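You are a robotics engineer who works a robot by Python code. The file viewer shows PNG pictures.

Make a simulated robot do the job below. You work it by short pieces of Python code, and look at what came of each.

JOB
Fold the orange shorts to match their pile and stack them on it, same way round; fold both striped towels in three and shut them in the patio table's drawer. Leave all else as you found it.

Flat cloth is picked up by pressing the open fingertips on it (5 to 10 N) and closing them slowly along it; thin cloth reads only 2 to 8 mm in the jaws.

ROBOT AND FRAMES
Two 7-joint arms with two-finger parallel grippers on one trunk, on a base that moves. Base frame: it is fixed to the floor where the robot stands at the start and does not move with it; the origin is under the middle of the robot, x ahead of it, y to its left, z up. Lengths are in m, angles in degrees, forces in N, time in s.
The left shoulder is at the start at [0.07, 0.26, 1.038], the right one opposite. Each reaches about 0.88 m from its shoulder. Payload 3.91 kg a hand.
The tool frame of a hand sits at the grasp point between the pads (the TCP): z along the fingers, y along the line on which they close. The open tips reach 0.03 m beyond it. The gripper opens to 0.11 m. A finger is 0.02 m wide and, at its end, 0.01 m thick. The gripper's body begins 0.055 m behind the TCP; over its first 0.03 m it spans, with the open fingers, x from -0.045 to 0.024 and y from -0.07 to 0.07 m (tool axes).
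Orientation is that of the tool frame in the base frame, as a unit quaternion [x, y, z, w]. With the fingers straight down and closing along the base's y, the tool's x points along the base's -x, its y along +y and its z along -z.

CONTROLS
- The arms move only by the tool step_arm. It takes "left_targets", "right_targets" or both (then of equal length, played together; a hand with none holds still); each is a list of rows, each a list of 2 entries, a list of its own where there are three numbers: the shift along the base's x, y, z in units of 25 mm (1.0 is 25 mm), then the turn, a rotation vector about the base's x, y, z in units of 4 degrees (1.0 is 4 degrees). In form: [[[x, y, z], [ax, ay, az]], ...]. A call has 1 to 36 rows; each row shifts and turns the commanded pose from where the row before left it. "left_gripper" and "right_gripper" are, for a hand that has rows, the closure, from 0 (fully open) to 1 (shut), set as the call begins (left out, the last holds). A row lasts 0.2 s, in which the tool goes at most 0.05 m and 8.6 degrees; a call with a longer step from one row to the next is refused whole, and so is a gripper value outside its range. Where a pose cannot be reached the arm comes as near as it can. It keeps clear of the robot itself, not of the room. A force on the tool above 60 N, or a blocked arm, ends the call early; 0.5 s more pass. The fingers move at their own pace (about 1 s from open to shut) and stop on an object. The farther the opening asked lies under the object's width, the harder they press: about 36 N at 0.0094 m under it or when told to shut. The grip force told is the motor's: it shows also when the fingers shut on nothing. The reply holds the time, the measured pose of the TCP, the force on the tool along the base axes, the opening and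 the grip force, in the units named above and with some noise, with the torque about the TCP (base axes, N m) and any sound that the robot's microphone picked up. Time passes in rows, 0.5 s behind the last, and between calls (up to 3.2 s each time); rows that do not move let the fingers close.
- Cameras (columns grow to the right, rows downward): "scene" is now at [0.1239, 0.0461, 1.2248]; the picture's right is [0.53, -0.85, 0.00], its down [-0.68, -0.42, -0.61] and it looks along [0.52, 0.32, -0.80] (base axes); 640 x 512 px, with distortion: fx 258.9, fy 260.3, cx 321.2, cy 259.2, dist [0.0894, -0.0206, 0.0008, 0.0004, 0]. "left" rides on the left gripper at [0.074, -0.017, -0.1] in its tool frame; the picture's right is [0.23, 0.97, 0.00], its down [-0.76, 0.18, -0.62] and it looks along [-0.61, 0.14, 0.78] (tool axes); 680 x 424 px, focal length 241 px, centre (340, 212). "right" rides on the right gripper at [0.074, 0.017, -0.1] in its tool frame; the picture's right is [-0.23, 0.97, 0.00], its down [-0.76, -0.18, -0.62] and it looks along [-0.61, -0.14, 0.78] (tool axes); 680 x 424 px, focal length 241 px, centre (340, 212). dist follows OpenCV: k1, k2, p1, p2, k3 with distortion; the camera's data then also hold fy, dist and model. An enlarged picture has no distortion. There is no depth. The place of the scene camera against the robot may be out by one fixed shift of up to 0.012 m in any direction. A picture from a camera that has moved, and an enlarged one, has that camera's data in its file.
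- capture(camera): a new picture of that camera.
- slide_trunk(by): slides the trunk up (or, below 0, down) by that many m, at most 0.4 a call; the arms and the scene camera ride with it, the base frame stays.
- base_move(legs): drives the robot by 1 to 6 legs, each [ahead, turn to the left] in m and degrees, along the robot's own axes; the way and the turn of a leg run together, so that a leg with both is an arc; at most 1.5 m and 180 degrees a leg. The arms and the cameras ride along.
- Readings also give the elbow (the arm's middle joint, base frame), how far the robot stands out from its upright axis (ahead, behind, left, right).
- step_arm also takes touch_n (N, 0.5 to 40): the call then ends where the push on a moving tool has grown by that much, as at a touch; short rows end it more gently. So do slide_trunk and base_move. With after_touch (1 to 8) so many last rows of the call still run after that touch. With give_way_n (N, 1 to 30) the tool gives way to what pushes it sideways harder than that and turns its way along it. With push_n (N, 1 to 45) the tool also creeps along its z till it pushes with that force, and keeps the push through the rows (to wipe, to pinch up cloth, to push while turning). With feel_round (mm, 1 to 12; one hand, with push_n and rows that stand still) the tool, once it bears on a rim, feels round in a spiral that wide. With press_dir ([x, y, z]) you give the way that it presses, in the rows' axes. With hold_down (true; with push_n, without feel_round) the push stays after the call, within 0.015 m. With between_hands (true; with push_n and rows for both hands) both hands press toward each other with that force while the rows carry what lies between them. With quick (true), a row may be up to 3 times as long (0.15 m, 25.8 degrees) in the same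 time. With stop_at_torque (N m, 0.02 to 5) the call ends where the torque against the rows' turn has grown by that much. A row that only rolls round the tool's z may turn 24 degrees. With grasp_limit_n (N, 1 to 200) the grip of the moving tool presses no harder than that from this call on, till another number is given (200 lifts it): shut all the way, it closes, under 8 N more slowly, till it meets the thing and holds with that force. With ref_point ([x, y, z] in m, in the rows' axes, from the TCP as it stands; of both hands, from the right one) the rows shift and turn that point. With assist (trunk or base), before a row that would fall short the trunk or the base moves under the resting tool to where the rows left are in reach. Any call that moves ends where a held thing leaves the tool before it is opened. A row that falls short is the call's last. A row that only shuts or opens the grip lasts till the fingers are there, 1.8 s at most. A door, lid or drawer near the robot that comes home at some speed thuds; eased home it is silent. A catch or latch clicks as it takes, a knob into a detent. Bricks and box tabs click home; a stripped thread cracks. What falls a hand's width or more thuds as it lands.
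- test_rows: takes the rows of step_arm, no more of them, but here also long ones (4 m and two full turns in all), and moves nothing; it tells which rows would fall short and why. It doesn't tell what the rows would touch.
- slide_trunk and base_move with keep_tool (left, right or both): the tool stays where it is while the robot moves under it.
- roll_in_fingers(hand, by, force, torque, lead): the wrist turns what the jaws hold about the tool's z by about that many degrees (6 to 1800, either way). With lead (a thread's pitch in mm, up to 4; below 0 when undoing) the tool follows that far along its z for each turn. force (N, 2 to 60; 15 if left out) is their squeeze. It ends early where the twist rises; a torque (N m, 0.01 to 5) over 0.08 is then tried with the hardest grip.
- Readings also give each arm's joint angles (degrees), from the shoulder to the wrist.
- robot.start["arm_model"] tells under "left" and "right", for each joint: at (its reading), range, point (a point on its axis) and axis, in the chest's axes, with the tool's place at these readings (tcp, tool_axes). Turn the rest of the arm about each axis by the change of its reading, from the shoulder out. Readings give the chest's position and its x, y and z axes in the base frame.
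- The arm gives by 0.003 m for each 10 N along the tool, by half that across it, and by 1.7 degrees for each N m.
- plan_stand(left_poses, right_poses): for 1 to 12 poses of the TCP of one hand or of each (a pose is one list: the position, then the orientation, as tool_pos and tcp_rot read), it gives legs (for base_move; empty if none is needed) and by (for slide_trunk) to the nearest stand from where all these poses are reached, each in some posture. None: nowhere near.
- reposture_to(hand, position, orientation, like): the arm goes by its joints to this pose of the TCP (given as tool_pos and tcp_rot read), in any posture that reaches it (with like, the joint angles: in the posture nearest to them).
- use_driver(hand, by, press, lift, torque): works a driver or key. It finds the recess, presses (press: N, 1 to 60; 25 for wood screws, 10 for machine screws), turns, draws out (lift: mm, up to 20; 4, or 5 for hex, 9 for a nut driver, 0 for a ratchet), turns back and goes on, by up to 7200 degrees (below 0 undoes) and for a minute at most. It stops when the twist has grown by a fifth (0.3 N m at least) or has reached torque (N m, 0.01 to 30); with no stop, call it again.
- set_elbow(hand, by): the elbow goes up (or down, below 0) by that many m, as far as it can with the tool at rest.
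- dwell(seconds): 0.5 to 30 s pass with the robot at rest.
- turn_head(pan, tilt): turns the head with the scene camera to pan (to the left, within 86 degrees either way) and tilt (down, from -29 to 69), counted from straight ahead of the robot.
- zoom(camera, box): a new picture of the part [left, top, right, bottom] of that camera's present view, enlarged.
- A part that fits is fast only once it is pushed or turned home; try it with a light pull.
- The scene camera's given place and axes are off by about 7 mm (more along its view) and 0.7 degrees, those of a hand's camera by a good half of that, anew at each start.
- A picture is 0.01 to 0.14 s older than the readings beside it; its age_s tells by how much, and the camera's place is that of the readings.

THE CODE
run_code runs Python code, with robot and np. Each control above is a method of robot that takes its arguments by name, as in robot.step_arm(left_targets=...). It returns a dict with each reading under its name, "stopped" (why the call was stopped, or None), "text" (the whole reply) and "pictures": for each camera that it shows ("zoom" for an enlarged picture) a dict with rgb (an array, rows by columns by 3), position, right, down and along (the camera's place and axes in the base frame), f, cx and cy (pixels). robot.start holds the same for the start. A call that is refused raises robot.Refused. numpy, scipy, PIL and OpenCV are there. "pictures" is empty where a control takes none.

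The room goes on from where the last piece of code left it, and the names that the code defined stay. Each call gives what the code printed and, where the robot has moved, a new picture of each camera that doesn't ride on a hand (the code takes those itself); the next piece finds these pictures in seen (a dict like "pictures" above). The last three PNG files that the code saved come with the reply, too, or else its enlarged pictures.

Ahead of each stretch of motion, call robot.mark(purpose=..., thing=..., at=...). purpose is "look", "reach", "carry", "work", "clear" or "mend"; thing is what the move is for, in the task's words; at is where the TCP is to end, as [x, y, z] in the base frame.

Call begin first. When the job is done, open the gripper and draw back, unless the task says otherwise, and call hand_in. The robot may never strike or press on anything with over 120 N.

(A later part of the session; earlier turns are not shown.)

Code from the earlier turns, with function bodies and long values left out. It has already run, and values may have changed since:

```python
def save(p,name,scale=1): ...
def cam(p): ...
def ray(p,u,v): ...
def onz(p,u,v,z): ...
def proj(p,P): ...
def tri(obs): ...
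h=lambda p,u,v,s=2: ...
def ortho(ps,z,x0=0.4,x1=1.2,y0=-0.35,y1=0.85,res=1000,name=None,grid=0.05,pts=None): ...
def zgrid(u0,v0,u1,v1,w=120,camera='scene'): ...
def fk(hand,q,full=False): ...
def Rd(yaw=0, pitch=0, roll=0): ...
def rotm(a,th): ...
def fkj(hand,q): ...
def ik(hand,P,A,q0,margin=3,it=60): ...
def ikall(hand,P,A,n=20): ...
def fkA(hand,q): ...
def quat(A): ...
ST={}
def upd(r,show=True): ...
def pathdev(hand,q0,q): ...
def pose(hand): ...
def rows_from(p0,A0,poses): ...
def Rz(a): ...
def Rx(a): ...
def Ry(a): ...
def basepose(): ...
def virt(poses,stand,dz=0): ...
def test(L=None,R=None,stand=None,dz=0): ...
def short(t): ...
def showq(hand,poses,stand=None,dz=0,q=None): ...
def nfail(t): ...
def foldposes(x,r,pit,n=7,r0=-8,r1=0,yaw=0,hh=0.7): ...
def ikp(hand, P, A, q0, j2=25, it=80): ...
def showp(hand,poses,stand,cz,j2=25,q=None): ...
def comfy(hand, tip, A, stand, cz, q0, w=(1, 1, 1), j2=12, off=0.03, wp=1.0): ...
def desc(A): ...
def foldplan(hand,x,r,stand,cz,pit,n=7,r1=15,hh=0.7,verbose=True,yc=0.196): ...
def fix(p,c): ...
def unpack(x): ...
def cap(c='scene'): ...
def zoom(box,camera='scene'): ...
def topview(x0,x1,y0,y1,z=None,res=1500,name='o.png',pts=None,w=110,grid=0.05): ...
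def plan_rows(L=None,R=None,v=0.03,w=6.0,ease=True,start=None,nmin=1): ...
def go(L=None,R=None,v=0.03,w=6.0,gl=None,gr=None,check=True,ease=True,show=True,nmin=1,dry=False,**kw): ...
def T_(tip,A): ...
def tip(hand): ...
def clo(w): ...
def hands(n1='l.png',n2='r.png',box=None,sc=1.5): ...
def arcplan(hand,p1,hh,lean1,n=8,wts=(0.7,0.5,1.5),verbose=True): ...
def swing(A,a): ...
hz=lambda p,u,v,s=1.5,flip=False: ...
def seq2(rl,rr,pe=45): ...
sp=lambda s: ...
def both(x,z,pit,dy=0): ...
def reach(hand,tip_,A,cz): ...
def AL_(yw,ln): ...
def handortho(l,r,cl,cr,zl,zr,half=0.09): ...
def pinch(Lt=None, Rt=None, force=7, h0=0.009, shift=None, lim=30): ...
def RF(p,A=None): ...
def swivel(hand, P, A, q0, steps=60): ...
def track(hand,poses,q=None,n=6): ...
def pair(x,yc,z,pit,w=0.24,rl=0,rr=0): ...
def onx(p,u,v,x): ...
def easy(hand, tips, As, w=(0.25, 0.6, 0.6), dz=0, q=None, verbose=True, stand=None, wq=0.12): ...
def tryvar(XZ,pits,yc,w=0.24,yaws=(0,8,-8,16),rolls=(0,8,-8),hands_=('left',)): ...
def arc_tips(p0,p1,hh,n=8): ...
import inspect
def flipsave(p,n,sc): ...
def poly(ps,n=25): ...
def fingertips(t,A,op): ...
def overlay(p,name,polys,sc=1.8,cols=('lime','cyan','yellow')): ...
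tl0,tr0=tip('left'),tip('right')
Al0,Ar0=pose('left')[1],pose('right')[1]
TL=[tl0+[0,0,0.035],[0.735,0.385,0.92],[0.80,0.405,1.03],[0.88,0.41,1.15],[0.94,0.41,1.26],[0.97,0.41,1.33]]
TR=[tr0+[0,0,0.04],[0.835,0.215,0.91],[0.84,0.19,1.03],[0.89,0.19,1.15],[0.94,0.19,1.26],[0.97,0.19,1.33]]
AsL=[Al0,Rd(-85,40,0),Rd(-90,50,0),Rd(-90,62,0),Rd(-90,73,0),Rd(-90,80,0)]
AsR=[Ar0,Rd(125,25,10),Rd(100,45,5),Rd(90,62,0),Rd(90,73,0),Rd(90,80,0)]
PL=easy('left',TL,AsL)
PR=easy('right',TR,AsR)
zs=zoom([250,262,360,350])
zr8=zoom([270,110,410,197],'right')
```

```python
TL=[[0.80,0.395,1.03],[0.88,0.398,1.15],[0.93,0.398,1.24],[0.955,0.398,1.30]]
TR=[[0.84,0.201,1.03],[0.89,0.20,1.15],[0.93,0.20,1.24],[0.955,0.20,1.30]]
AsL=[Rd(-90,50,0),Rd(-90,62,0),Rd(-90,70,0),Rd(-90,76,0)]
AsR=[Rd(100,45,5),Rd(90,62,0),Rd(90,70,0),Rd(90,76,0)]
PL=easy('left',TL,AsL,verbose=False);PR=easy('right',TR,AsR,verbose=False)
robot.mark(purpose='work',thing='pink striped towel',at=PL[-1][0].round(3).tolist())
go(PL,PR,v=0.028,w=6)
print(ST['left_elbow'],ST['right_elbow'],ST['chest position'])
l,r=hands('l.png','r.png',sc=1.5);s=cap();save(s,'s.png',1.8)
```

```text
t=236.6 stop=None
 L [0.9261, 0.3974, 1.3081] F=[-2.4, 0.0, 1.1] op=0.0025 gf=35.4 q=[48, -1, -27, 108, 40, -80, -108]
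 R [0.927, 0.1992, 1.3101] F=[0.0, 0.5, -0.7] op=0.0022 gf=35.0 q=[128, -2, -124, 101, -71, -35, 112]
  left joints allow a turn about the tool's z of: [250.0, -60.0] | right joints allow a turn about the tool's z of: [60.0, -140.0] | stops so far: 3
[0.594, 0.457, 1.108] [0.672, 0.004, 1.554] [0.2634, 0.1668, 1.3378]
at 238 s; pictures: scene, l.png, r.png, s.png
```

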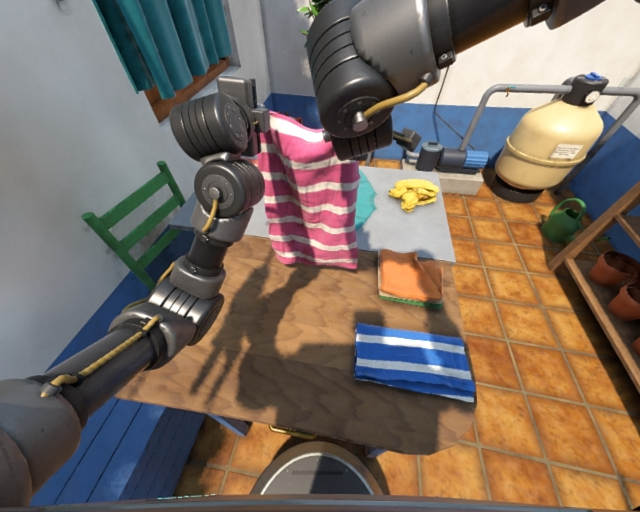

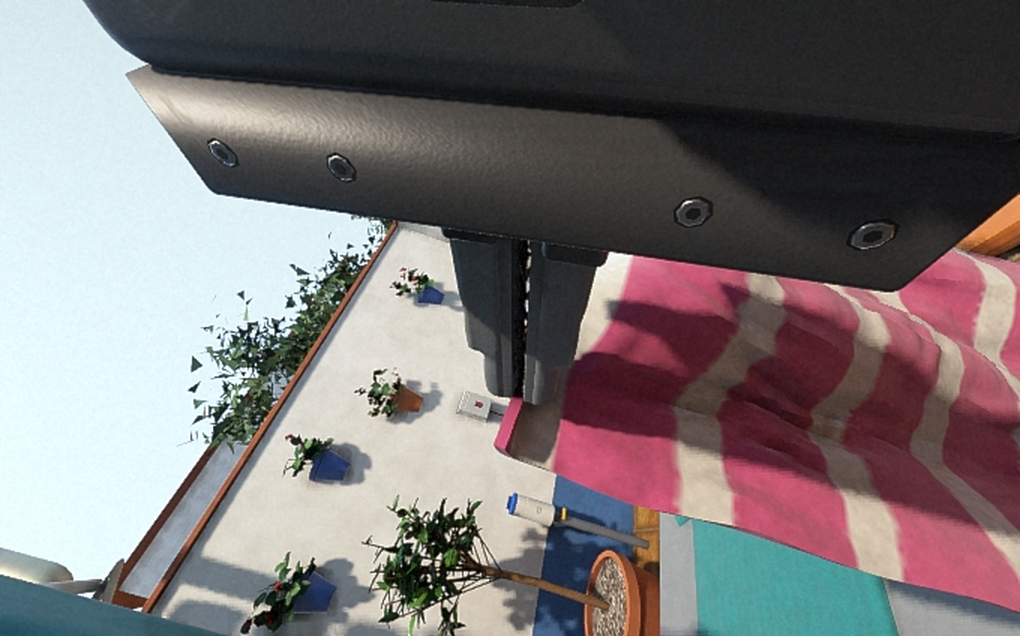

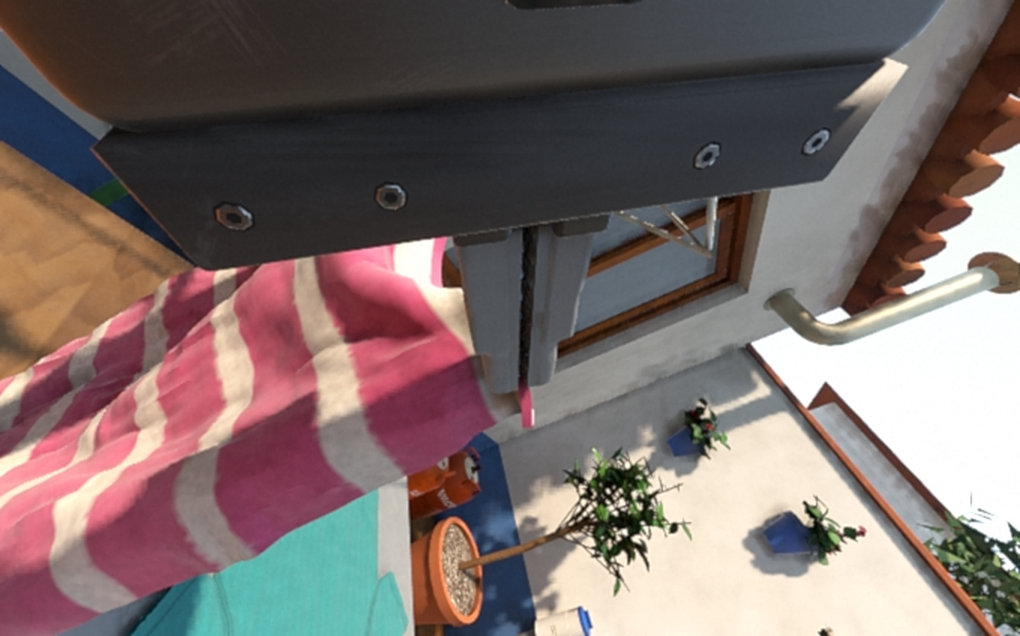

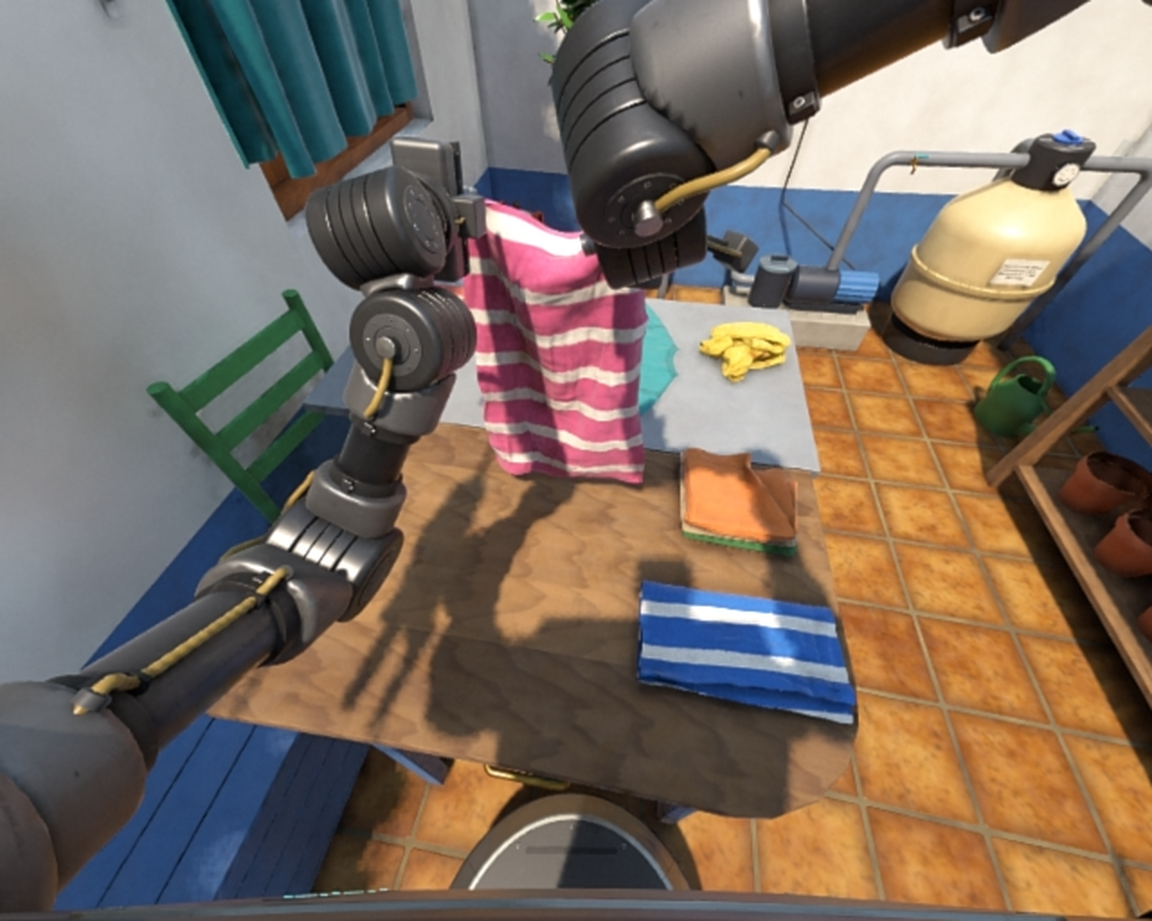

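```python
zs1=zoom([245,95,375,199]);save(zs1,'z1.png',1.8)
zs2=zoom([255,205,375,301]);save(zs2,'z2.png',1.8)
print(tip('left'),tip('right'),proj(zs1,[tip('left'),tip('right')])*1.8)
for x in(0.94,0.96,0.98):
    print(x,onx(s,642/1.8,484/1.8,x).round(3),onx(s,500/1.8,467/1.8,x).round(3),onx(s,580/1.8,479/1.8,x).round(3),onx(s,565/1.8,233/1.8,x).round(3))
```

```text
[0.9551 0.3982 1.3003] [0.955  0.2003 1.2994] [[141.7028 167.1575]
 [976.425  238.5435]]
0.94 [0.94  0.144 0.85 ] [0.94  0.414 0.845] [0.94  0.259 0.841] [0.94  0.283 1.285]
0.96 [0.96  0.142 0.825] [0.96  0.422 0.82 ] [0.96  0.262 0.815] [0.96  0.287 1.276]
0.98 [0.98  0.141 0.8  ] [0.98  0.43  0.794] [0.98  0.265 0.79 ] [0.98  0.29  1.267]
at 239 s; pictures: z1.png, z2.png
```

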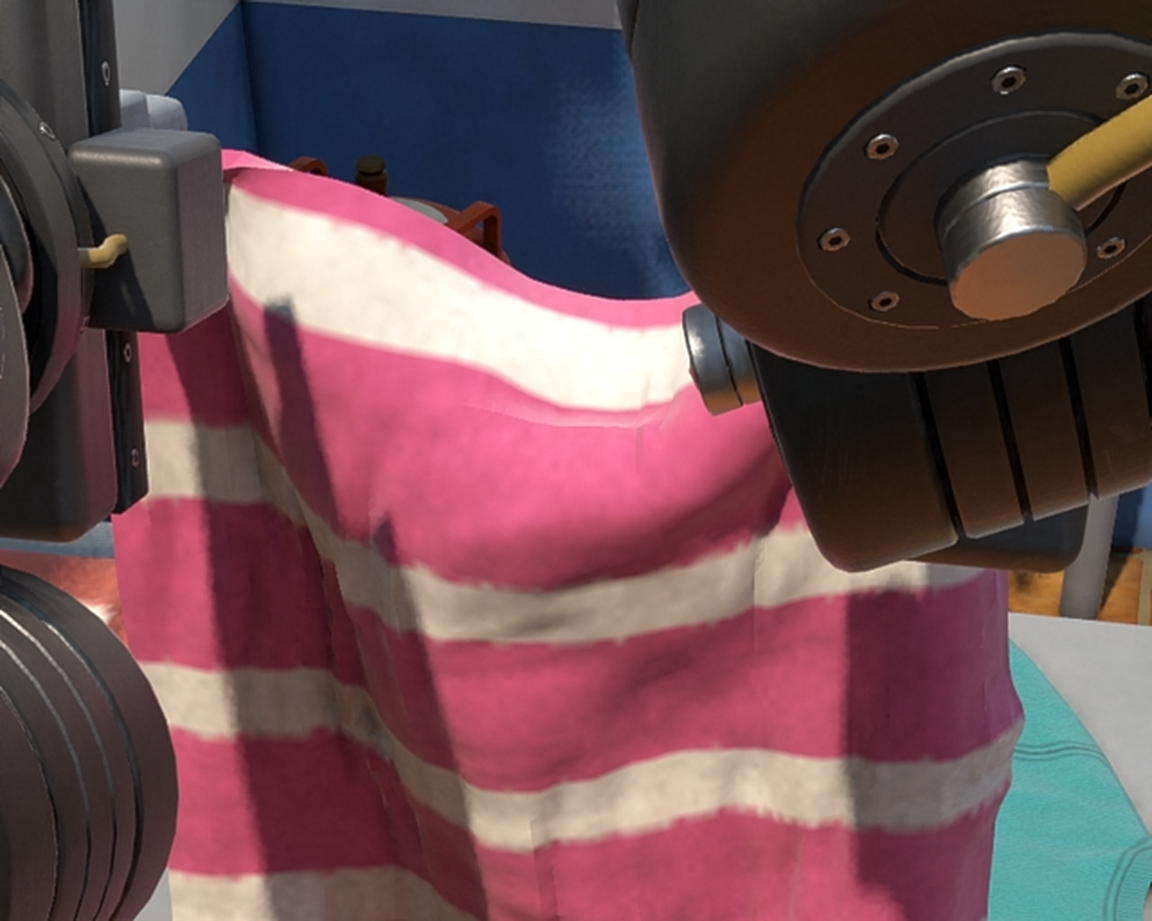

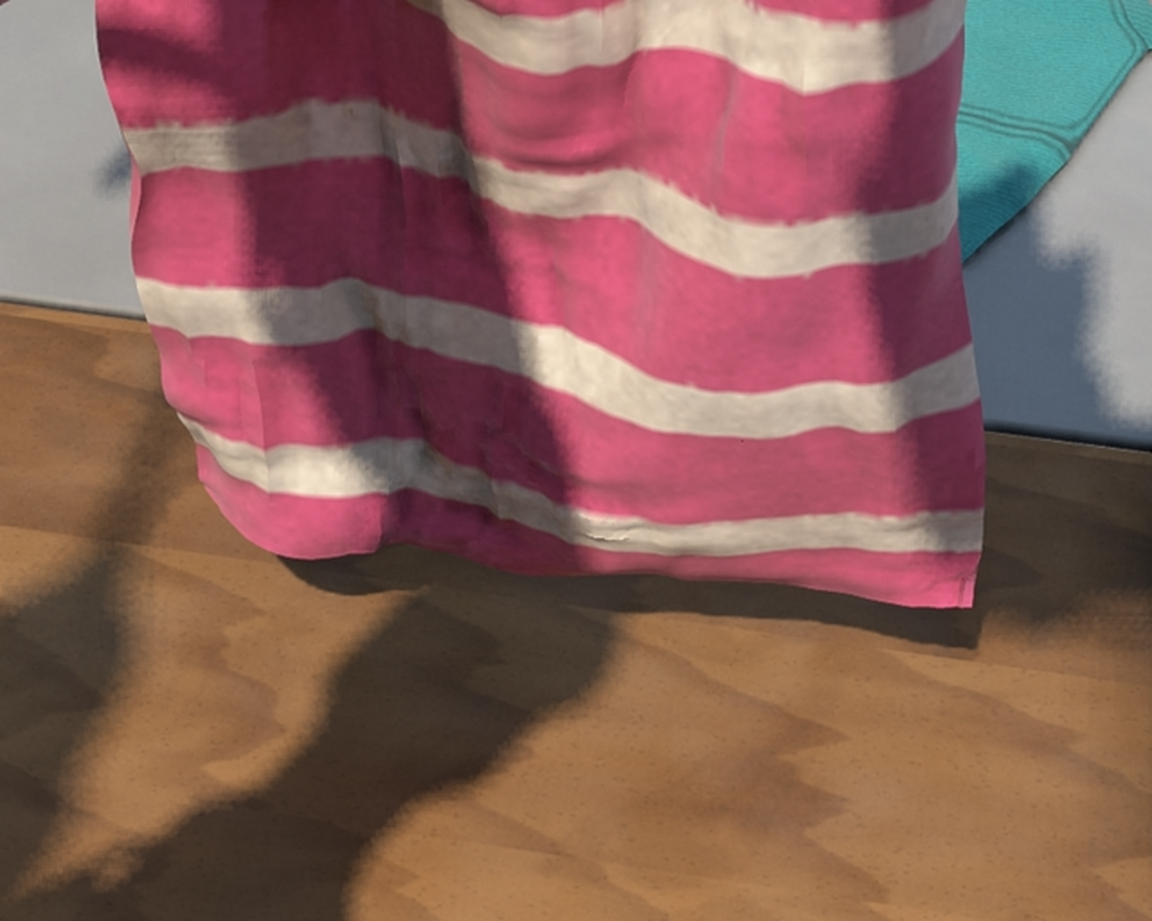

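```python
def laypath(x0,z0,xn,zn,xe,yl,yr,n=5):
    xs=np.linspace(x0,xn,n+1);zs=np.linspace(z0,zn,n+1);ps=np.linspace(76,30,n+1)
    pts=[(x,z,p) for x,z,p in zip(xs,zs,ps)]
    return pts
pts=laypath(0.915,1.275,0.57,0.93,0.71,0.425,0.21)+[(0.60,0.90,28),(0.65,0.87,28),(0.69,0.835,30),(0.71,0.80,32)]
for st in (None,(0.205,0.158,8.7),(0.165,0.152,8.7)):
    print('stand',st)
    PL=easy('left',[[x,0.425,z] for x,z,p in pts],[Rd(-90,p,0) for x,z,p in pts],stand=st)
    PR=easy('right',[[x,0.21,z] for x,z,p in pts],[Rd(90,p,0) for x,z,p in pts],stand=st)
    print(short(test(PL,PR,stand=st)))
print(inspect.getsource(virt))
```

```text
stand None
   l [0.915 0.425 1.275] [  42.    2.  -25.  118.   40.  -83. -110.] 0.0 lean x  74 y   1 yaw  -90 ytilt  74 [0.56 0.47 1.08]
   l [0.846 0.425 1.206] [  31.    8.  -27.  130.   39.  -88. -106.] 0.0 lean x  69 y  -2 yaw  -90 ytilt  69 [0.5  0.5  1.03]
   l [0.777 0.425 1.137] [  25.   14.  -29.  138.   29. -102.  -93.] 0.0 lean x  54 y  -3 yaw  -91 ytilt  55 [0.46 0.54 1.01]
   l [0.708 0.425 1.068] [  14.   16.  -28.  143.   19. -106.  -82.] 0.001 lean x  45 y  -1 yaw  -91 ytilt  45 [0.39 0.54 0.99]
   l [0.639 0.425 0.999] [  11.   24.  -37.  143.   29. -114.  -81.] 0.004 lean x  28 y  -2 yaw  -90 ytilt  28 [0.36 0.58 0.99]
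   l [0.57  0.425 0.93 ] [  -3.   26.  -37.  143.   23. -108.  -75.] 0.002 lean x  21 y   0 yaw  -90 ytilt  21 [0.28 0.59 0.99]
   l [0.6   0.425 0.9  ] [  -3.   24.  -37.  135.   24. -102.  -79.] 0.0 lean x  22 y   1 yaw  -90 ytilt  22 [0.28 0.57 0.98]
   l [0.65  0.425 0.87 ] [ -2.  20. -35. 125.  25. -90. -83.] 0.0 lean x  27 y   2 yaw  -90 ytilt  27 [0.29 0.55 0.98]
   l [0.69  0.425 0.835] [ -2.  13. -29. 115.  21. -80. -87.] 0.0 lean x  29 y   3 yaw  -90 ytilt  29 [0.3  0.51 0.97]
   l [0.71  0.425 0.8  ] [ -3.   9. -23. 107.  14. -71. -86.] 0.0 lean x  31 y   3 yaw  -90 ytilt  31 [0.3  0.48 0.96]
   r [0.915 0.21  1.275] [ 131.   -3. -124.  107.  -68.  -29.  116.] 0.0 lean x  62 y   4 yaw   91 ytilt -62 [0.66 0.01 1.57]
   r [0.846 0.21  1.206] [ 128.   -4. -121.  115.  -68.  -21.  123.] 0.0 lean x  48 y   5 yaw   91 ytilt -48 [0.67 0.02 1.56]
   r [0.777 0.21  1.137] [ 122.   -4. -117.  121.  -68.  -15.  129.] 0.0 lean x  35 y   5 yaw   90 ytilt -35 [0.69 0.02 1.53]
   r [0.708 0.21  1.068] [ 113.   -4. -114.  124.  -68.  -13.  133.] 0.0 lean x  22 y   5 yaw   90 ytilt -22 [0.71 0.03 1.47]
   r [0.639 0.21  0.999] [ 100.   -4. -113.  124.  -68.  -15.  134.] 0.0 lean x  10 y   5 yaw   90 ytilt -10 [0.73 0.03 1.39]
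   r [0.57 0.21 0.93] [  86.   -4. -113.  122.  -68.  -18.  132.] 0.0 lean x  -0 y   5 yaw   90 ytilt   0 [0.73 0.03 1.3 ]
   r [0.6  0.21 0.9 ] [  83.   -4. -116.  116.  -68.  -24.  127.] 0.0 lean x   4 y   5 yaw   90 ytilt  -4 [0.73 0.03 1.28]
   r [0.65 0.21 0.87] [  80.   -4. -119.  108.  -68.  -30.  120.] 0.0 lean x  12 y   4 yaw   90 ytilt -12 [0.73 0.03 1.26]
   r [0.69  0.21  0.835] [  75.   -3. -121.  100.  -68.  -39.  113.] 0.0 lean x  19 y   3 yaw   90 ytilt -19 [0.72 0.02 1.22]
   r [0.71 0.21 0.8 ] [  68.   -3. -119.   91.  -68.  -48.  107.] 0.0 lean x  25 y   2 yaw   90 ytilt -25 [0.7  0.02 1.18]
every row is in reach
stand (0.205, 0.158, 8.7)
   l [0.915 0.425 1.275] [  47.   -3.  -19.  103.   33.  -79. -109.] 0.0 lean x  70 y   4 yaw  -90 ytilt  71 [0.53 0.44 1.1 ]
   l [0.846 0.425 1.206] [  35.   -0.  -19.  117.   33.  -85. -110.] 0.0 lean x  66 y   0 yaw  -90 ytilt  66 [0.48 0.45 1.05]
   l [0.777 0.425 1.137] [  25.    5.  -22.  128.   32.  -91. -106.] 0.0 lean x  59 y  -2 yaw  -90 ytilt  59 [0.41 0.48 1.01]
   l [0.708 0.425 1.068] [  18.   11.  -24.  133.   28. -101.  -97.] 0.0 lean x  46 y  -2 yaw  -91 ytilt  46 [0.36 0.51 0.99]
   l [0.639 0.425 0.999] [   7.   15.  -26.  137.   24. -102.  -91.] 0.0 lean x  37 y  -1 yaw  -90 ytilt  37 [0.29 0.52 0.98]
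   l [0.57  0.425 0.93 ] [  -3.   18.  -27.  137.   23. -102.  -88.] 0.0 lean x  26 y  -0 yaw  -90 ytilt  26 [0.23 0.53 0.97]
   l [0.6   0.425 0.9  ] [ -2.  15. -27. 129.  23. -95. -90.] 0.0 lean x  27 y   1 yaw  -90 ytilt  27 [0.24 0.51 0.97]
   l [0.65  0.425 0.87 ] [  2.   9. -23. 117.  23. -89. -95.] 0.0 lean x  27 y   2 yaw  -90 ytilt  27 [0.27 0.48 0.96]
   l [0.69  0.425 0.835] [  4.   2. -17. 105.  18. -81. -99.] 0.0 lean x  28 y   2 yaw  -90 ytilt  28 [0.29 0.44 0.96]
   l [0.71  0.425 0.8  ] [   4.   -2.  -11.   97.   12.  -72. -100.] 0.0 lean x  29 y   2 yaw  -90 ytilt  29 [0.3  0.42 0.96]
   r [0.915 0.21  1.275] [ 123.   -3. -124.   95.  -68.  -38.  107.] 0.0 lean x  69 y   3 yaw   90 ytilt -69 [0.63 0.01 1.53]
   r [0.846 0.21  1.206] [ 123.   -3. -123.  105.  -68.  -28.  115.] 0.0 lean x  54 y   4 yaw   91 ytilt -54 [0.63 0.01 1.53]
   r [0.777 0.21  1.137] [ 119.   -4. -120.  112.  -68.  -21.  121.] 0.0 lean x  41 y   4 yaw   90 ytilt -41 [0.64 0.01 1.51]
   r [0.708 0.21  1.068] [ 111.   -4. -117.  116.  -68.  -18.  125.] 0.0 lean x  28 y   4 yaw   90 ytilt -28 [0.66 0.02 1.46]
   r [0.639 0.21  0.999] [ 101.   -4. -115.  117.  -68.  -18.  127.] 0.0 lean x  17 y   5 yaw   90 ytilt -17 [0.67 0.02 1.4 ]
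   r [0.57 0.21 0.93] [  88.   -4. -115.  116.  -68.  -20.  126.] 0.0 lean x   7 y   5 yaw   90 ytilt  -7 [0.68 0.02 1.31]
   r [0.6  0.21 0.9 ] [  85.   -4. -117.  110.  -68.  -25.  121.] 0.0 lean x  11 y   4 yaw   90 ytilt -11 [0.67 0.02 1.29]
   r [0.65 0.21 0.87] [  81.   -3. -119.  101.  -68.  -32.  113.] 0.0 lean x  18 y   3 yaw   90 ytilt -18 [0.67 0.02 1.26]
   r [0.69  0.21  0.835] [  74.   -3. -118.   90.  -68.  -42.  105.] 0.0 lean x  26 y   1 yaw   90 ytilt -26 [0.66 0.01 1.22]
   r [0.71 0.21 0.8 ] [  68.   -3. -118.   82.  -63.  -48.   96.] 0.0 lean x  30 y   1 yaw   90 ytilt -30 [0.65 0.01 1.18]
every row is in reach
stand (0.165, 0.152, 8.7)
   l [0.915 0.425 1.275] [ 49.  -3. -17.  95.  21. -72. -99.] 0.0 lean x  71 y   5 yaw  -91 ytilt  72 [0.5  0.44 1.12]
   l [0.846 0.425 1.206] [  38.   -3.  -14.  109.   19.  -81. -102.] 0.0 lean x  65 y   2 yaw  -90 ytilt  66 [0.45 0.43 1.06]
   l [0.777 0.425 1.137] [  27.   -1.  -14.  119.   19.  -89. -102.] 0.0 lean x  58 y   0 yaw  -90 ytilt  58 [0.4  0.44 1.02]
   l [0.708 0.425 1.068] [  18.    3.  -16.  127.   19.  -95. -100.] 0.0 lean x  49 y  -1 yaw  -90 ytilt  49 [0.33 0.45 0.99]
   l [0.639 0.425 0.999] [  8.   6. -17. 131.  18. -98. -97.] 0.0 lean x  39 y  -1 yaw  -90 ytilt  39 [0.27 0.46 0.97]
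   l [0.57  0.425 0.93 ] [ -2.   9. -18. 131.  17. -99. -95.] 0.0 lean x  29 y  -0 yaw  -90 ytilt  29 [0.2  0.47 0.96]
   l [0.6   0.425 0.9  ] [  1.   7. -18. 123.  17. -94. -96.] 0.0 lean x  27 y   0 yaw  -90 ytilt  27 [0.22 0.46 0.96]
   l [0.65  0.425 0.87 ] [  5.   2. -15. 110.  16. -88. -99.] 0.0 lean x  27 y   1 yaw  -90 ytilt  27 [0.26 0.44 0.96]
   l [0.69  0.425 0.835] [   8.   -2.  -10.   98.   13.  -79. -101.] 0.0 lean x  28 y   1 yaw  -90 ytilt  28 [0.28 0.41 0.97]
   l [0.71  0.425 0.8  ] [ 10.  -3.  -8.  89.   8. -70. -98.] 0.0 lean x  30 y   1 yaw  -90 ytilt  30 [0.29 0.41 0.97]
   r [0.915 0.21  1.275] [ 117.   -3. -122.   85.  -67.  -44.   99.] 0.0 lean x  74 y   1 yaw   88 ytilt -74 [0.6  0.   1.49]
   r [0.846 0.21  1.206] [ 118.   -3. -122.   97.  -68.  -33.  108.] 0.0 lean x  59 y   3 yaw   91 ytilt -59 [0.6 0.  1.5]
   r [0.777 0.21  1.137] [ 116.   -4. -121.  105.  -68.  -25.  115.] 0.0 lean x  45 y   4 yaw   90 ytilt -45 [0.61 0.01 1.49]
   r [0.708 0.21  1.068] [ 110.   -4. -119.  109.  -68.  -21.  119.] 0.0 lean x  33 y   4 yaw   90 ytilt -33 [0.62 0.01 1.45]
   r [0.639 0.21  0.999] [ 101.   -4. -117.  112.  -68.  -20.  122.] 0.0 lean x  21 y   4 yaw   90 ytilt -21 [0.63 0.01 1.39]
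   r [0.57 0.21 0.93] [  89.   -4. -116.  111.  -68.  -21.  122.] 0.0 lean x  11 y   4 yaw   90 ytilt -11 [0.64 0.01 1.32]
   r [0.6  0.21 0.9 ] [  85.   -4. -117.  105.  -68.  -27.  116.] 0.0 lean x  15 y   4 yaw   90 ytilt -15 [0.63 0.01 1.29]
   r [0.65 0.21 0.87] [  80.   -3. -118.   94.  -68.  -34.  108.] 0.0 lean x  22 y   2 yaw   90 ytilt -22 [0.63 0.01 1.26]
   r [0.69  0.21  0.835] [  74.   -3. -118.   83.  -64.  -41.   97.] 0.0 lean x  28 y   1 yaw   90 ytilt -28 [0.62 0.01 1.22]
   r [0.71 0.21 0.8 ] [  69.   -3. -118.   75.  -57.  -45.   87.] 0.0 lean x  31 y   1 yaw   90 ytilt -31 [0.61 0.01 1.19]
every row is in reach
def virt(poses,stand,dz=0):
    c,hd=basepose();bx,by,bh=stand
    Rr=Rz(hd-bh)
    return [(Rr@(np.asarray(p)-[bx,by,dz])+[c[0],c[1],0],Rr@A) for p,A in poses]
at 239 s; pictures: scene
```

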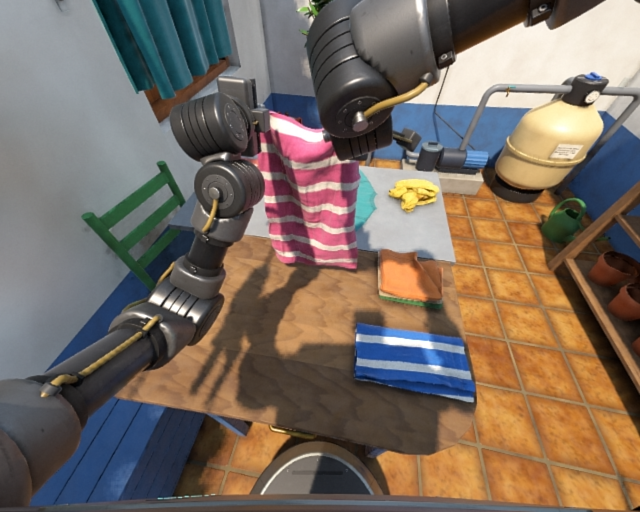

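```python
yl,yr=0.421,0.206
pts=[(0.935,1.30,75),(0.905,1.285,72),(0.85,1.225,66),(0.80,1.172,58)]
yls=[0.412,yl,yl,yl];yrs=[0.204,yr,yr,yr]
PL=easy('left',[[x,y,z] for (x,z,p),y in zip(pts,yls)],[Rd(-90,p,0) for x,z,p in pts],verbose=False)
PR=easy('right',[[x,y,z] for (x,z,p),y in zip(pts,yrs)],[Rd(90,p,0) for x,z,p in pts],verbose=False)
robot.mark(purpose='work',thing='pink striped towel',at=PL[-1][0].round(3).tolist())
go(PL,PR,v=0.018,w=5)
print(ST['left_elbow'],ST['right_elbow'],tip('left'),tip('right'))
zs1=zoom([225,140,385,330]);save(zs1,'z1.png',1.8)
l,r=hands('l.png','r.png',sc=1.5)
```

```text
t=242.8 stop=None
 L [0.7749, 0.4218, 1.1877] F=[-2.1, 0.2, 1.2] op=0.0025 gf=35.8 q=[33, 17, -35, 136, 35, -102, -90]
 R [0.781, 0.2034, 1.1944] F=[-0.1, 0.0, -0.6] op=0.0022 gf=34.8 q=[126, -4, -118, 120, -69, -16, 127]
  left joints allow a turn about the tool's z of: [80.0, -50.0] | right joints allow a turn about the tool's z of: [40.0, -300.0] | stops so far: 3
[0.497, 0.563, 1.044] [0.671, 0.018, 1.549] [0.8004 0.4205 1.1719] [0.8002 0.2054 1.1715]
at 244 s; pictures: scene, z1.png, l.png, r.png
```

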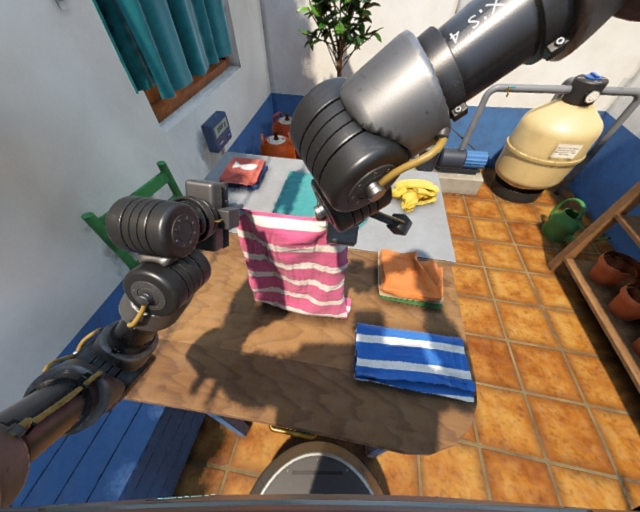

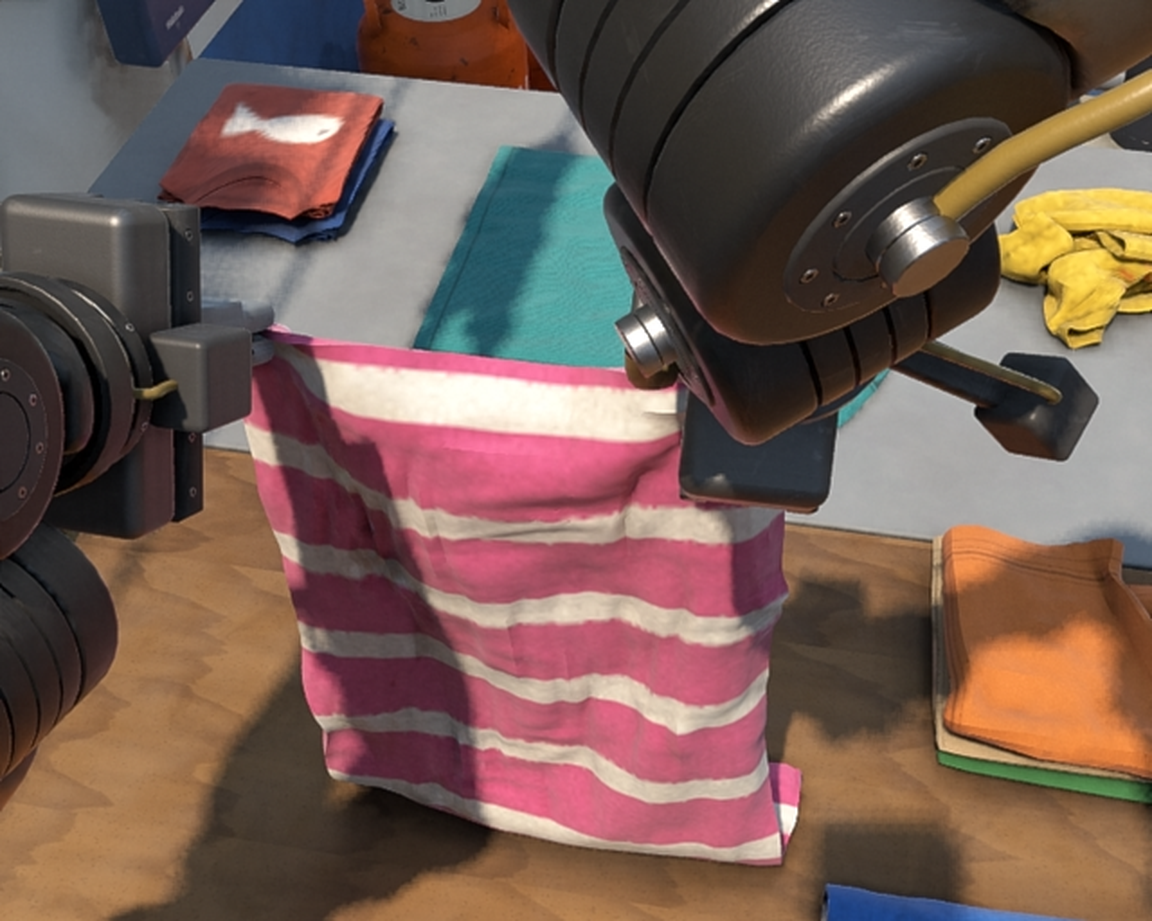

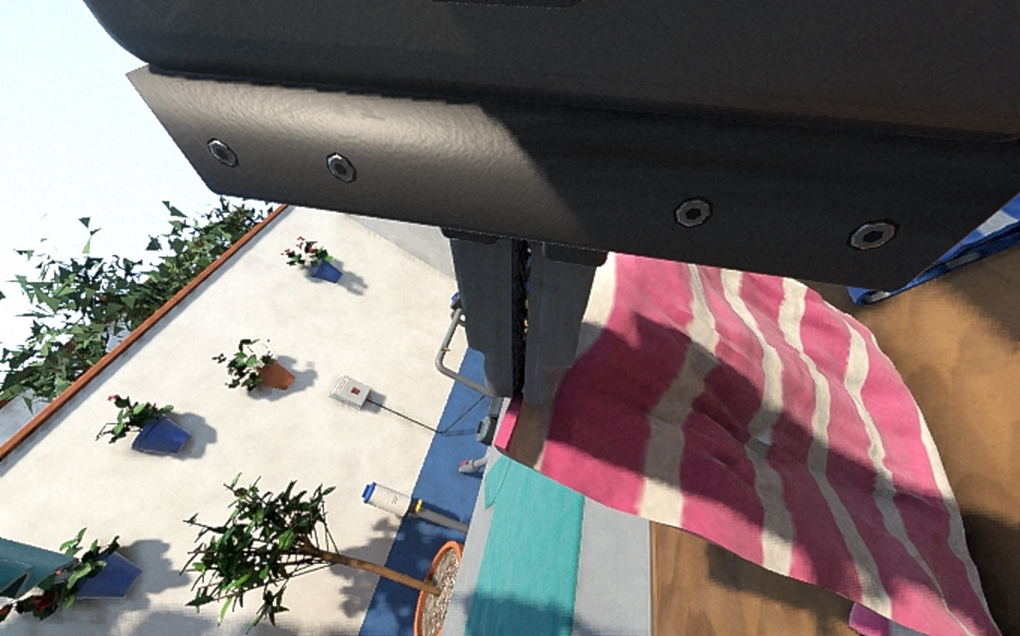

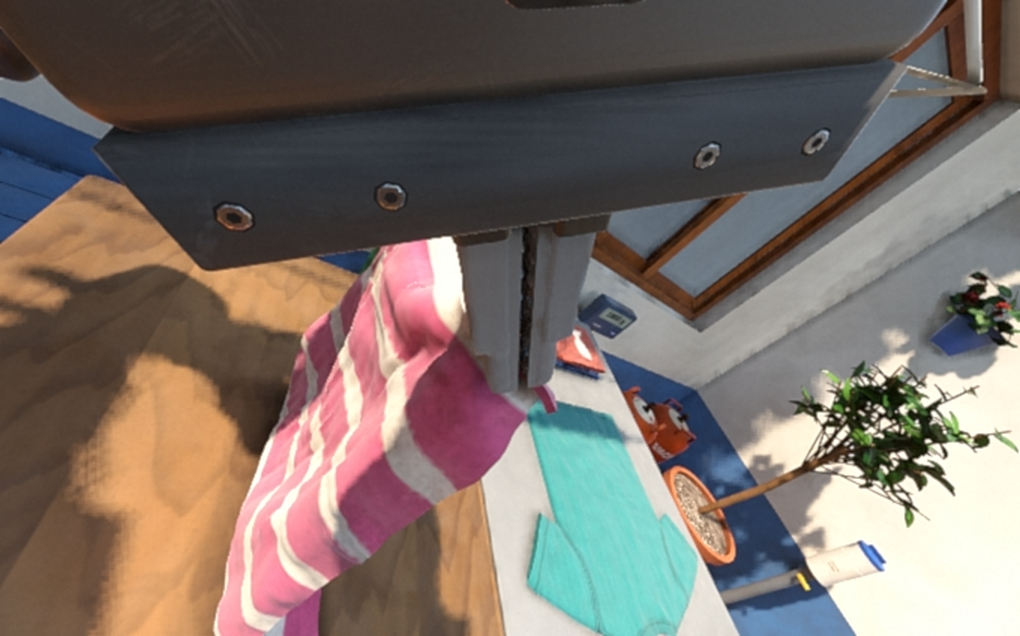

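```python
print(onz(*h(zs1,800,765,1.8),0.79),onz(*h(zs1,783,862,1.8),0.80),onz(*h(zs1,330,778,1.8),0.80))
pts=[(0.745,1.117,52),(0.69,1.06,44),(0.635,1.005,36),(0.585,0.955,30)]
PL=easy('left',[[x,0.42,z] for (x,z,p) in pts],[Rd(-90,p,0) for x,z,p in pts],verbose=True)
PR=easy('right',[[x,0.206,z] for (x,z,p) in pts],[Rd(90,p,0) for x,z,p in pts],verbose=True)
robot.mark(purpose='work',thing='pink striped towel',at=PL[-1][0].round(3).tolist())
go(PL,PR,v=0.018,w=5)
print(ST['left_elbow'],ST['right_elbow'],tip('left'),tip('right'))
zs1=zoom([195,250,395,430]);save(zs1,'z1.png',1.8)
l,r=hands('l.png','r.png',sc=1.5)
```

```text
[0.8643 0.1507 0.79  ] [0.7857 0.1558 0.8   ] [0.7978 0.4545 0.8   ]
   l [0.745 0.42  1.117] [  24.   21.  -36.  142.   26. -103.  -80.] 0.001 lean x  53 y  -2 yaw  -91 ytilt  53 [0.44 0.58 1.02]
   l [0.69 0.42 1.06] [  26.   27.  -47.  143.   38. -114.  -79.] 0.004 lean x  37 y  -2 yaw  -90 ytilt  37 [0.44 0.61 1.03]
   l [0.635 0.42  1.005] [  36.   38.  -76.  143.   68. -114.  -83.] 0.011 lean x  25 y  -5 yaw  -90 ytilt  25 [0.45 0.67 1.09]
   l [0.585 0.42  0.955] [  36.   39.  -86.  143.   68. -114.  -76.] 0.006 lean x  16 y  -2 yaw  -90 ytilt  16 [0.44 0.68 1.09]
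   r [0.745 0.206 1.117] [ 120.   -4. -115.  123.  -68.  -13.  132.] 0.0 lean x  29 y   4 yaw   90 ytilt -29 [0.69 0.02 1.52]
   r [0.69  0.206 1.06 ] [ 112.   -4. -113.  125.  -68.  -12.  134.] 0.0 lean x  19 y   4 yaw   90 ytilt -19 [0.71 0.03 1.46]
   r [0.635 0.206 1.005] [ 101.   -4. -112.  125.  -68.  -13.  135.] 0.0 lean x   9 y   4 yaw   90 ytilt  -9 [0.73 0.03 1.4 ]
   r [0.585 0.206 0.955] [  91.   -4. -112.  124.  -68.  -16.  134.] 0.0 lean x   2 y   5 yaw   90 ytilt  -2 [0.73 0.03 1.33]
Traceback (most recent call last):
  File "code124", line 6, in <module>
    go(PL,PR,v=0.018,w=5)
    ~~^^^^^^^^^^^^^^^^^^^
  File "code29", line 23, in go
    if 'every row' not in t: raise RuntimeError(f'{N} rows '+short(t))
                             ^^^^^^^^^^^^^^^^^^^^^^^^^^^^^^^^^^^^^^^^^
RuntimeError: 20 rows left : row 12, 14, 17 (row 12: joint 4, 6 at its end (1 is at the shoulder); short by 0.017 m and 3.0 degrees; another posture of the arm reaches the last pose)
at 244 s; pictures: scene
```

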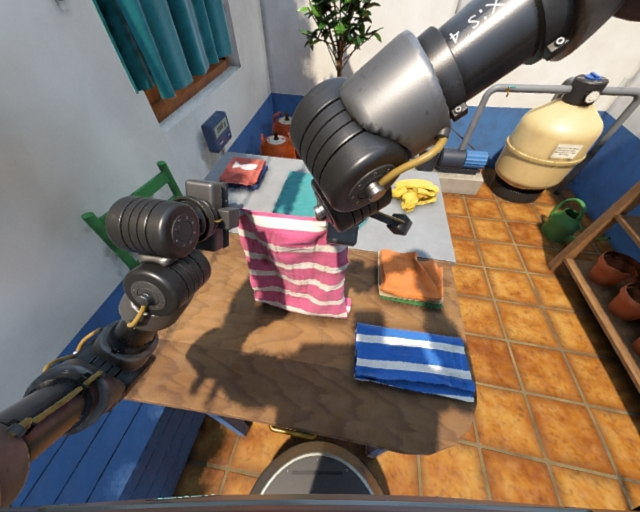

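```python
c,hd=basepose()
pts=[(0.74,1.11,52),(0.675,1.045,44),(0.61,0.985,36),(0.545,0.93,28),(0.57,0.895,26),(0.62,0.865,28),(0.66,0.83,30),(0.68,0.80,32)]
for back in (0.05,0.07):
    st=(c[0]-back*np.cos(np.radians(hd)),c[1]-back*np.sin(np.radians(hd)),hd);print('stand',np.round(st,3))
    tl=[[x,0.42,z] for x,z,p in pts]+[[0.75,0.43,0.86],[0.855,0.43,0.82],[0.855,0.43,0.787]]
    tr=[[x,0.206,z] for x,z,p in pts]+[[0.75,0.18,0.86],[0.855,0.18,0.82],[0.855,0.18,0.787]]
    ps=[p for x,z,p in pts]+[20,8,8]
    PL=easy('left',[tip('left')]+tl,[pose('left')[1]]+[Rd(-90,p,0) for p in ps],stand=st)
    PR=easy('right',[tip('right')]+tr,[pose('right')[1]]+[Rd(90,p,0) for p in ps],stand=st)
    print(short(test(PL,PR,stand=st)))
```

```text
stand [0.214 0.159 8.708]
   l [0.8   0.42  1.172] [ 35.  12. -32. 125.  37. -98. -98.] 0.0 lean x  58 y  -1 yaw  -90 ytilt  58 [0.47 0.52 1.05]
   l [0.74 0.42 1.11] [  27.   17.  -34.  133.   35. -101.  -92.] 0.0 lean x  51 y  -1 yaw  -90 ytilt  51 [0.42 0.55 1.02]
   l [0.675 0.42  1.045] [  17.   22.  -36.  138.   31. -102.  -85.] 0.0 lean x  43 y  -1 yaw  -90 ytilt  43 [0.35 0.57 1.  ]
   l [0.61  0.42  0.985] [   7.   25.  -37.  141.   26. -102.  -79.] 0.0 lean x  34 y  -1 yaw  -90 ytilt  34 [0.29 0.58 0.99]
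   l [0.545 0.42  0.93 ] [  -2.   27.  -37.  141.   23. -102.  -76.] 0.0 lean x  25 y   0 yaw  -90 ytilt  25 [0.23 0.58 0.99]
   l [0.57  0.42  0.895] [ -1.  23. -36. 132.  26. -99. -81.] 0.0 lean x  23 y   1 yaw  -90 ytilt  23 [0.24 0.56 0.98]
   l [0.62  0.42  0.865] [ -1.  17. -33. 122.  26. -89. -87.] 0.0 lean x  27 y   2 yaw  -90 ytilt  27 [0.25 0.52 0.97]
   l [0.66 0.42 0.83] [ -0.  10. -26. 111.  21. -80. -91.] 0.0 lean x  29 y   3 yaw  -90 ytilt  29 [0.26 0.48 0.96]
   l [0.68 0.42 0.8 ] [ -1.   4. -19. 104.  13. -72. -92.] 0.0 lean x  30 y   2 yaw  -90 ytilt  30 [0.26 0.45 0.96]
   l [0.75 0.43 0.86] [ 13.  -1. -12.  99.  10. -86. -96.] 0.0 lean x  26 y   1 yaw  -90 ytilt  26 [0.36 0.43 0.97]
   l [0.855 0.43  0.82 ] [ 32.  -4. -10.  63.  -0. -75. -88.] 0.0 lean x  20 y   2 yaw  -90 ytilt  20 [0.47 0.43 1.03]
   l [0.855 0.43  0.787] [ 36.  -3.  -9.  50.  -6. -72. -83.] 0.0 lean x  15 y   1 yaw  -90 ytilt  15 [0.49 0.44 1.05]
   r [0.8   0.205 1.171] [ 124.   -3. -121.  111.  -66.  -18.  119.] 0.0 lean x  43 y   4 yaw   90 ytilt -43 [0.63 0.01 1.53]
   r [0.74  0.206 1.11 ] [ 118.   -4. -118.  116.  -68.  -17.  125.] 0.0 lean x  33 y   4 yaw   90 ytilt -33 [0.65 0.01 1.5 ]
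   r [0.675 0.206 1.045] [ 109.   -4. -116.  119.  -68.  -16.  128.] 0.0 lean x  22 y   4 yaw   90 ytilt -22 [0.67 0.02 1.45]
   r [0.61  0.206 0.985] [  98.   -4. -114.  120.  -68.  -16.  130.] 0.0 lean x  12 y   5 yaw   90 ytilt -12 [0.68 0.02 1.38]
   r [0.545 0.206 0.93 ] [  87.   -4. -114.  119.  -68.  -19.  129.] 0.0 lean x   2 y   5 yaw   90 ytilt  -2 [0.68 0.02 1.31]
   r [0.57  0.206 0.895] [  83.   -4. -117.  113.  -68.  -24.  124.] 0.0 lean x   6 y   4 yaw   90 ytilt  -6 [0.68 0.02 1.28]
   r [0.62  0.206 0.865] [  80.   -4. -119.  105.  -68.  -31.  117.] 0.0 lean x  14 y   4 yaw   90 ytilt -14 [0.68 0.02 1.26]
   r [0.66  0.206 0.83 ] [  74.   -3. -120.   96.  -68.  -40.  110.] 0.0 lean x  22 y   3 yaw   90 ytilt -22 [0.67 0.01 1.22]
   r [0.68  0.206 0.8  ] [  67.   -3. -118.   88.  -68.  -49.  103.] 0.0 lean x  28 y   1 yaw   90 ytilt -28 [0.65 0.01 1.18]
   r [0.75 0.18 0.86] [  76.    3. -114.   89.  -68.  -38.   96.] 0.0 lean x  25 y  -0 yaw   90 ytilt -25 [ 0.68 -0.03  1.24]
   r [0.855 0.18  0.82 ] [  75.    0. -119.   59.  -50.  -20.   71.] 0.0 lean x  22 y   0 yaw   89 ytilt -22 [ 0.68 -0.01  1.22]
   r [0.855 0.18  0.787] [  71.   -3. -120.   47.  -48.  -11.   65.] 0.0 lean x  17 y   1 yaw   90 ytilt -17 [0.66 0.01 1.2 ]
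every row is in reach
stand [0.194 0.156 8.708]
   l [0.8   0.42  1.172] [  36.    9.  -29.  121.   37.  -96. -101.] 0.0 lean x  57 y   0 yaw  -90 ytilt  57 [0.46 0.51 1.05]
   l [0.74 0.42 1.11] [  27.   14.  -32.  129.   36. -100.  -97.] 0.0 lean x  51 y  -1 yaw  -90 ytilt  51 [0.4  0.53 1.02]
   l [0.675 0.42  1.045] [  18.   19.  -34.  135.   33. -102.  -91.] 0.0 lean x  43 y  -1 yaw  -90 ytilt  43 [0.34 0.55 1.  ]
   l [0.61  0.42  0.985] [   9.   23.  -36.  138.   30. -102.  -85.] 0.0 lean x  35 y  -1 yaw  -90 ytilt  35 [0.28 0.56 0.99]
   l [0.545 0.42  0.93 ] [  -0.   25.  -37.  139.   28. -102.  -82.] 0.0 lean x  26 y  -0 yaw  -90 ytilt  26 [0.22 0.57 0.99]
   l [0.57  0.42  0.895] [ -0.  22. -36. 130.  30. -96. -86.] 0.0 lean x  26 y   1 yaw  -90 ytilt  26 [0.23 0.55 0.98]
   l [0.62  0.42  0.865] [  1.  15. -31. 119.  29. -88. -92.] 0.0 lean x  27 y   3 yaw  -90 ytilt  27 [0.25 0.51 0.97]
   l [0.66 0.42 0.83] [  2.   6. -23. 108.  23. -81. -97.] 0.0 lean x  28 y   3 yaw  -90 ytilt  28 [0.26 0.46 0.96]
   l [0.68 0.42 0.8 ] [  2.   0. -15. 100.  15. -73. -99.] 0.0 lean x  29 y   2 yaw  -90 ytilt  29 [0.27 0.42 0.96]
   l [0.75 0.43 0.86] [  16.   -2.  -11.   94.   13.  -85. -101.] 0.0 lean x  25 y   1 yaw  -90 ytilt  25 [0.36 0.42 0.98]
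   l [0.855 0.43  0.82 ] [ 35.  -4.  -9.  57.  -1. -71. -88.] 0.0 lean x  21 y   2 yaw  -91 ytilt  21 [0.47 0.43 1.04]
   l [0.855 0.43  0.787] [ 40.  -3.  -9.  43.  -7. -67. -82.] 0.0 lean x  16 y   0 yaw  -90 ytilt  16 [0.49 0.44 1.07]
   r [0.8   0.205 1.171] [ 123.   -3. -122.  107.  -65.  -18.  116.] 0.0 lean x  44 y   4 yaw   90 ytilt -44 [0.62 0.   1.53]
   r [0.74  0.206 1.11 ] [ 117.   -4. -119.  113.  -68.  -18.  122.] 0.0 lean x  35 y   4 yaw   90 ytilt -35 [0.63 0.01 1.49]
   r [0.675 0.206 1.045] [ 108.   -4. -117.  116.  -68.  -17.  126.] 0.0 lean x  24 y   4 yaw   90 ytilt -24 [0.65 0.02 1.44]
   r [0.61  0.206 0.985] [  99.   -4. -115.  118.  -68.  -17.  128.] 0.0 lean x  14 y   4 yaw   90 ytilt -14 [0.66 0.02 1.38]
   r [0.545 0.206 0.93 ] [  88.   -4. -114.  117.  -68.  -19.  127.] 0.0 lean x   5 y   5 yaw   90 ytilt  -5 [0.67 0.02 1.31]
   r [0.57  0.206 0.895] [  84.   -4. -117.  111.  -68.  -24.  122.] 0.0 lean x   8 y   4 yaw   90 ytilt  -8 [0.66 0.02 1.28]
   r [0.62  0.206 0.865] [  80.   -4. -119.  103.  -68.  -32.  115.] 0.0 lean x  16 y   3 yaw   90 ytilt -16 [0.66 0.01 1.26]
   r [0.66  0.206 0.83 ] [  73.   -3. -119.   93.  -68.  -41.  107.] 0.0 lean x  24 y   2 yaw   90 ytilt -24 [0.65 0.01 1.21]
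   r [0.68  0.206 0.8  ] [  67.   -3. -118.   85.  -65.  -49.   99.] 0.0 lean x  29 y   1 yaw   90 ytilt -29 [0.63 0.01 1.18]
   r [0.75 0.18 0.86] [  76.    3. -113.   85.  -66.  -37.   91.] 0.0 lean x  25 y  -0 yaw   90 ytilt -25 [ 0.66 -0.03  1.24]
   r [0.855 0.18  0.82 ] [  74.   -1. -118.   54.  -49.  -19.   68.] 0.0 lean x  23 y   1 yaw   89 ytilt -23 [ 0.65 -0.    1.22]
   r [0.855 0.18  0.787] [  69.   -3. -117.   43.  -46.  -12.   60.] 0.0 lean x  20 y   2 yaw   90 ytilt -20 [0.64 0.01 1.19]
every row is in reach
at 246 s; pictures: scene
```

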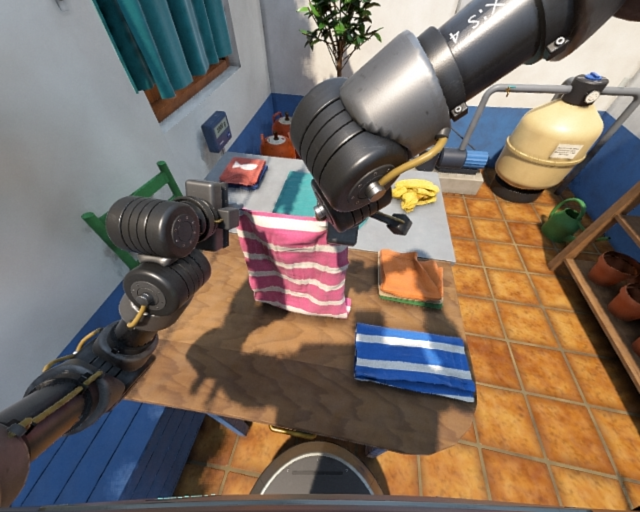

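```python
robot.mark(purpose='work',thing='pink striped towel',at=[0.575,0.42,0.98])
upd(robot.base_move(legs=[[-0.05,0]]))
print(basepose(),tip('left'),tip('right'))
pts=[(0.73,1.115,52),(0.68,1.055,44),(0.63,1.003,37),(0.585,0.96,32)]
PL=easy('left',[[x,0.418,z] for (x,z,p) in pts],[Rd(-90,p,0) for x,z,p in pts],verbose=False)
PR=easy('right',[[x,0.204,z] for (x,z,p) in pts],[Rd(90,p,0) for x,z,p in pts],verbose=False)
go(PL,PR,v=0.018,w=5)
print(ST['left_elbow'],ST['right_elbow'],tip('left'),tip('right'))
zs1=zoom([195,250,395,430]);save(zs1,'z1.png',1.8)
l,r=hands('l.png','r.png',sc=1.5)
```

```text
t=247.3 stop=None
 L [0.7255, 0.4147, 1.1878] F=[-1.1, 0.3, 1.4] op=0.0025 gf=36.2 q=[33, 18, -35, 136, 35, -102, -90]
 R [0.7319, 0.1965, 1.1945] F=[0.0, 0.4, -0.7] op=0.0022 gf=34.9 q=[126, -4, -118, 120, -69, -16, 128]
  stops so far: 3
(array([0.2148, 0.1595, 1.3374]), np.float64(8.707829465121328)) [0.751  0.4134 1.172 ] [0.7512 0.1984 1.1716]
t=251.6 stop=None
 L [0.5692, 0.4179, 0.9864] F=[-1.2, 0.2, 0.9] op=0.0025 gf=36.2 q=[7, 30, -44, 141, 28, -102, -74]
 R [0.5805, 0.2022, 0.99] F=[-0.1, -0.1, -0.4] op=0.0022 gf=34.6 q=[100, -7, -122, 120, -58, -16, 131]
  left joints allow a turn about the tool's z of: [100.0, -30.0] | right joints allow a turn about the tool's z of: [40.0, -300.0] | stops so far: 3
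[0.282, 0.603, 1.002] [0.677, 0.041, 1.386] [0.5844 0.4178 0.9605] [0.5846 0.2044 0.9604]
at 253 s; pictures: scene, z1.png, l.png, r.png
```

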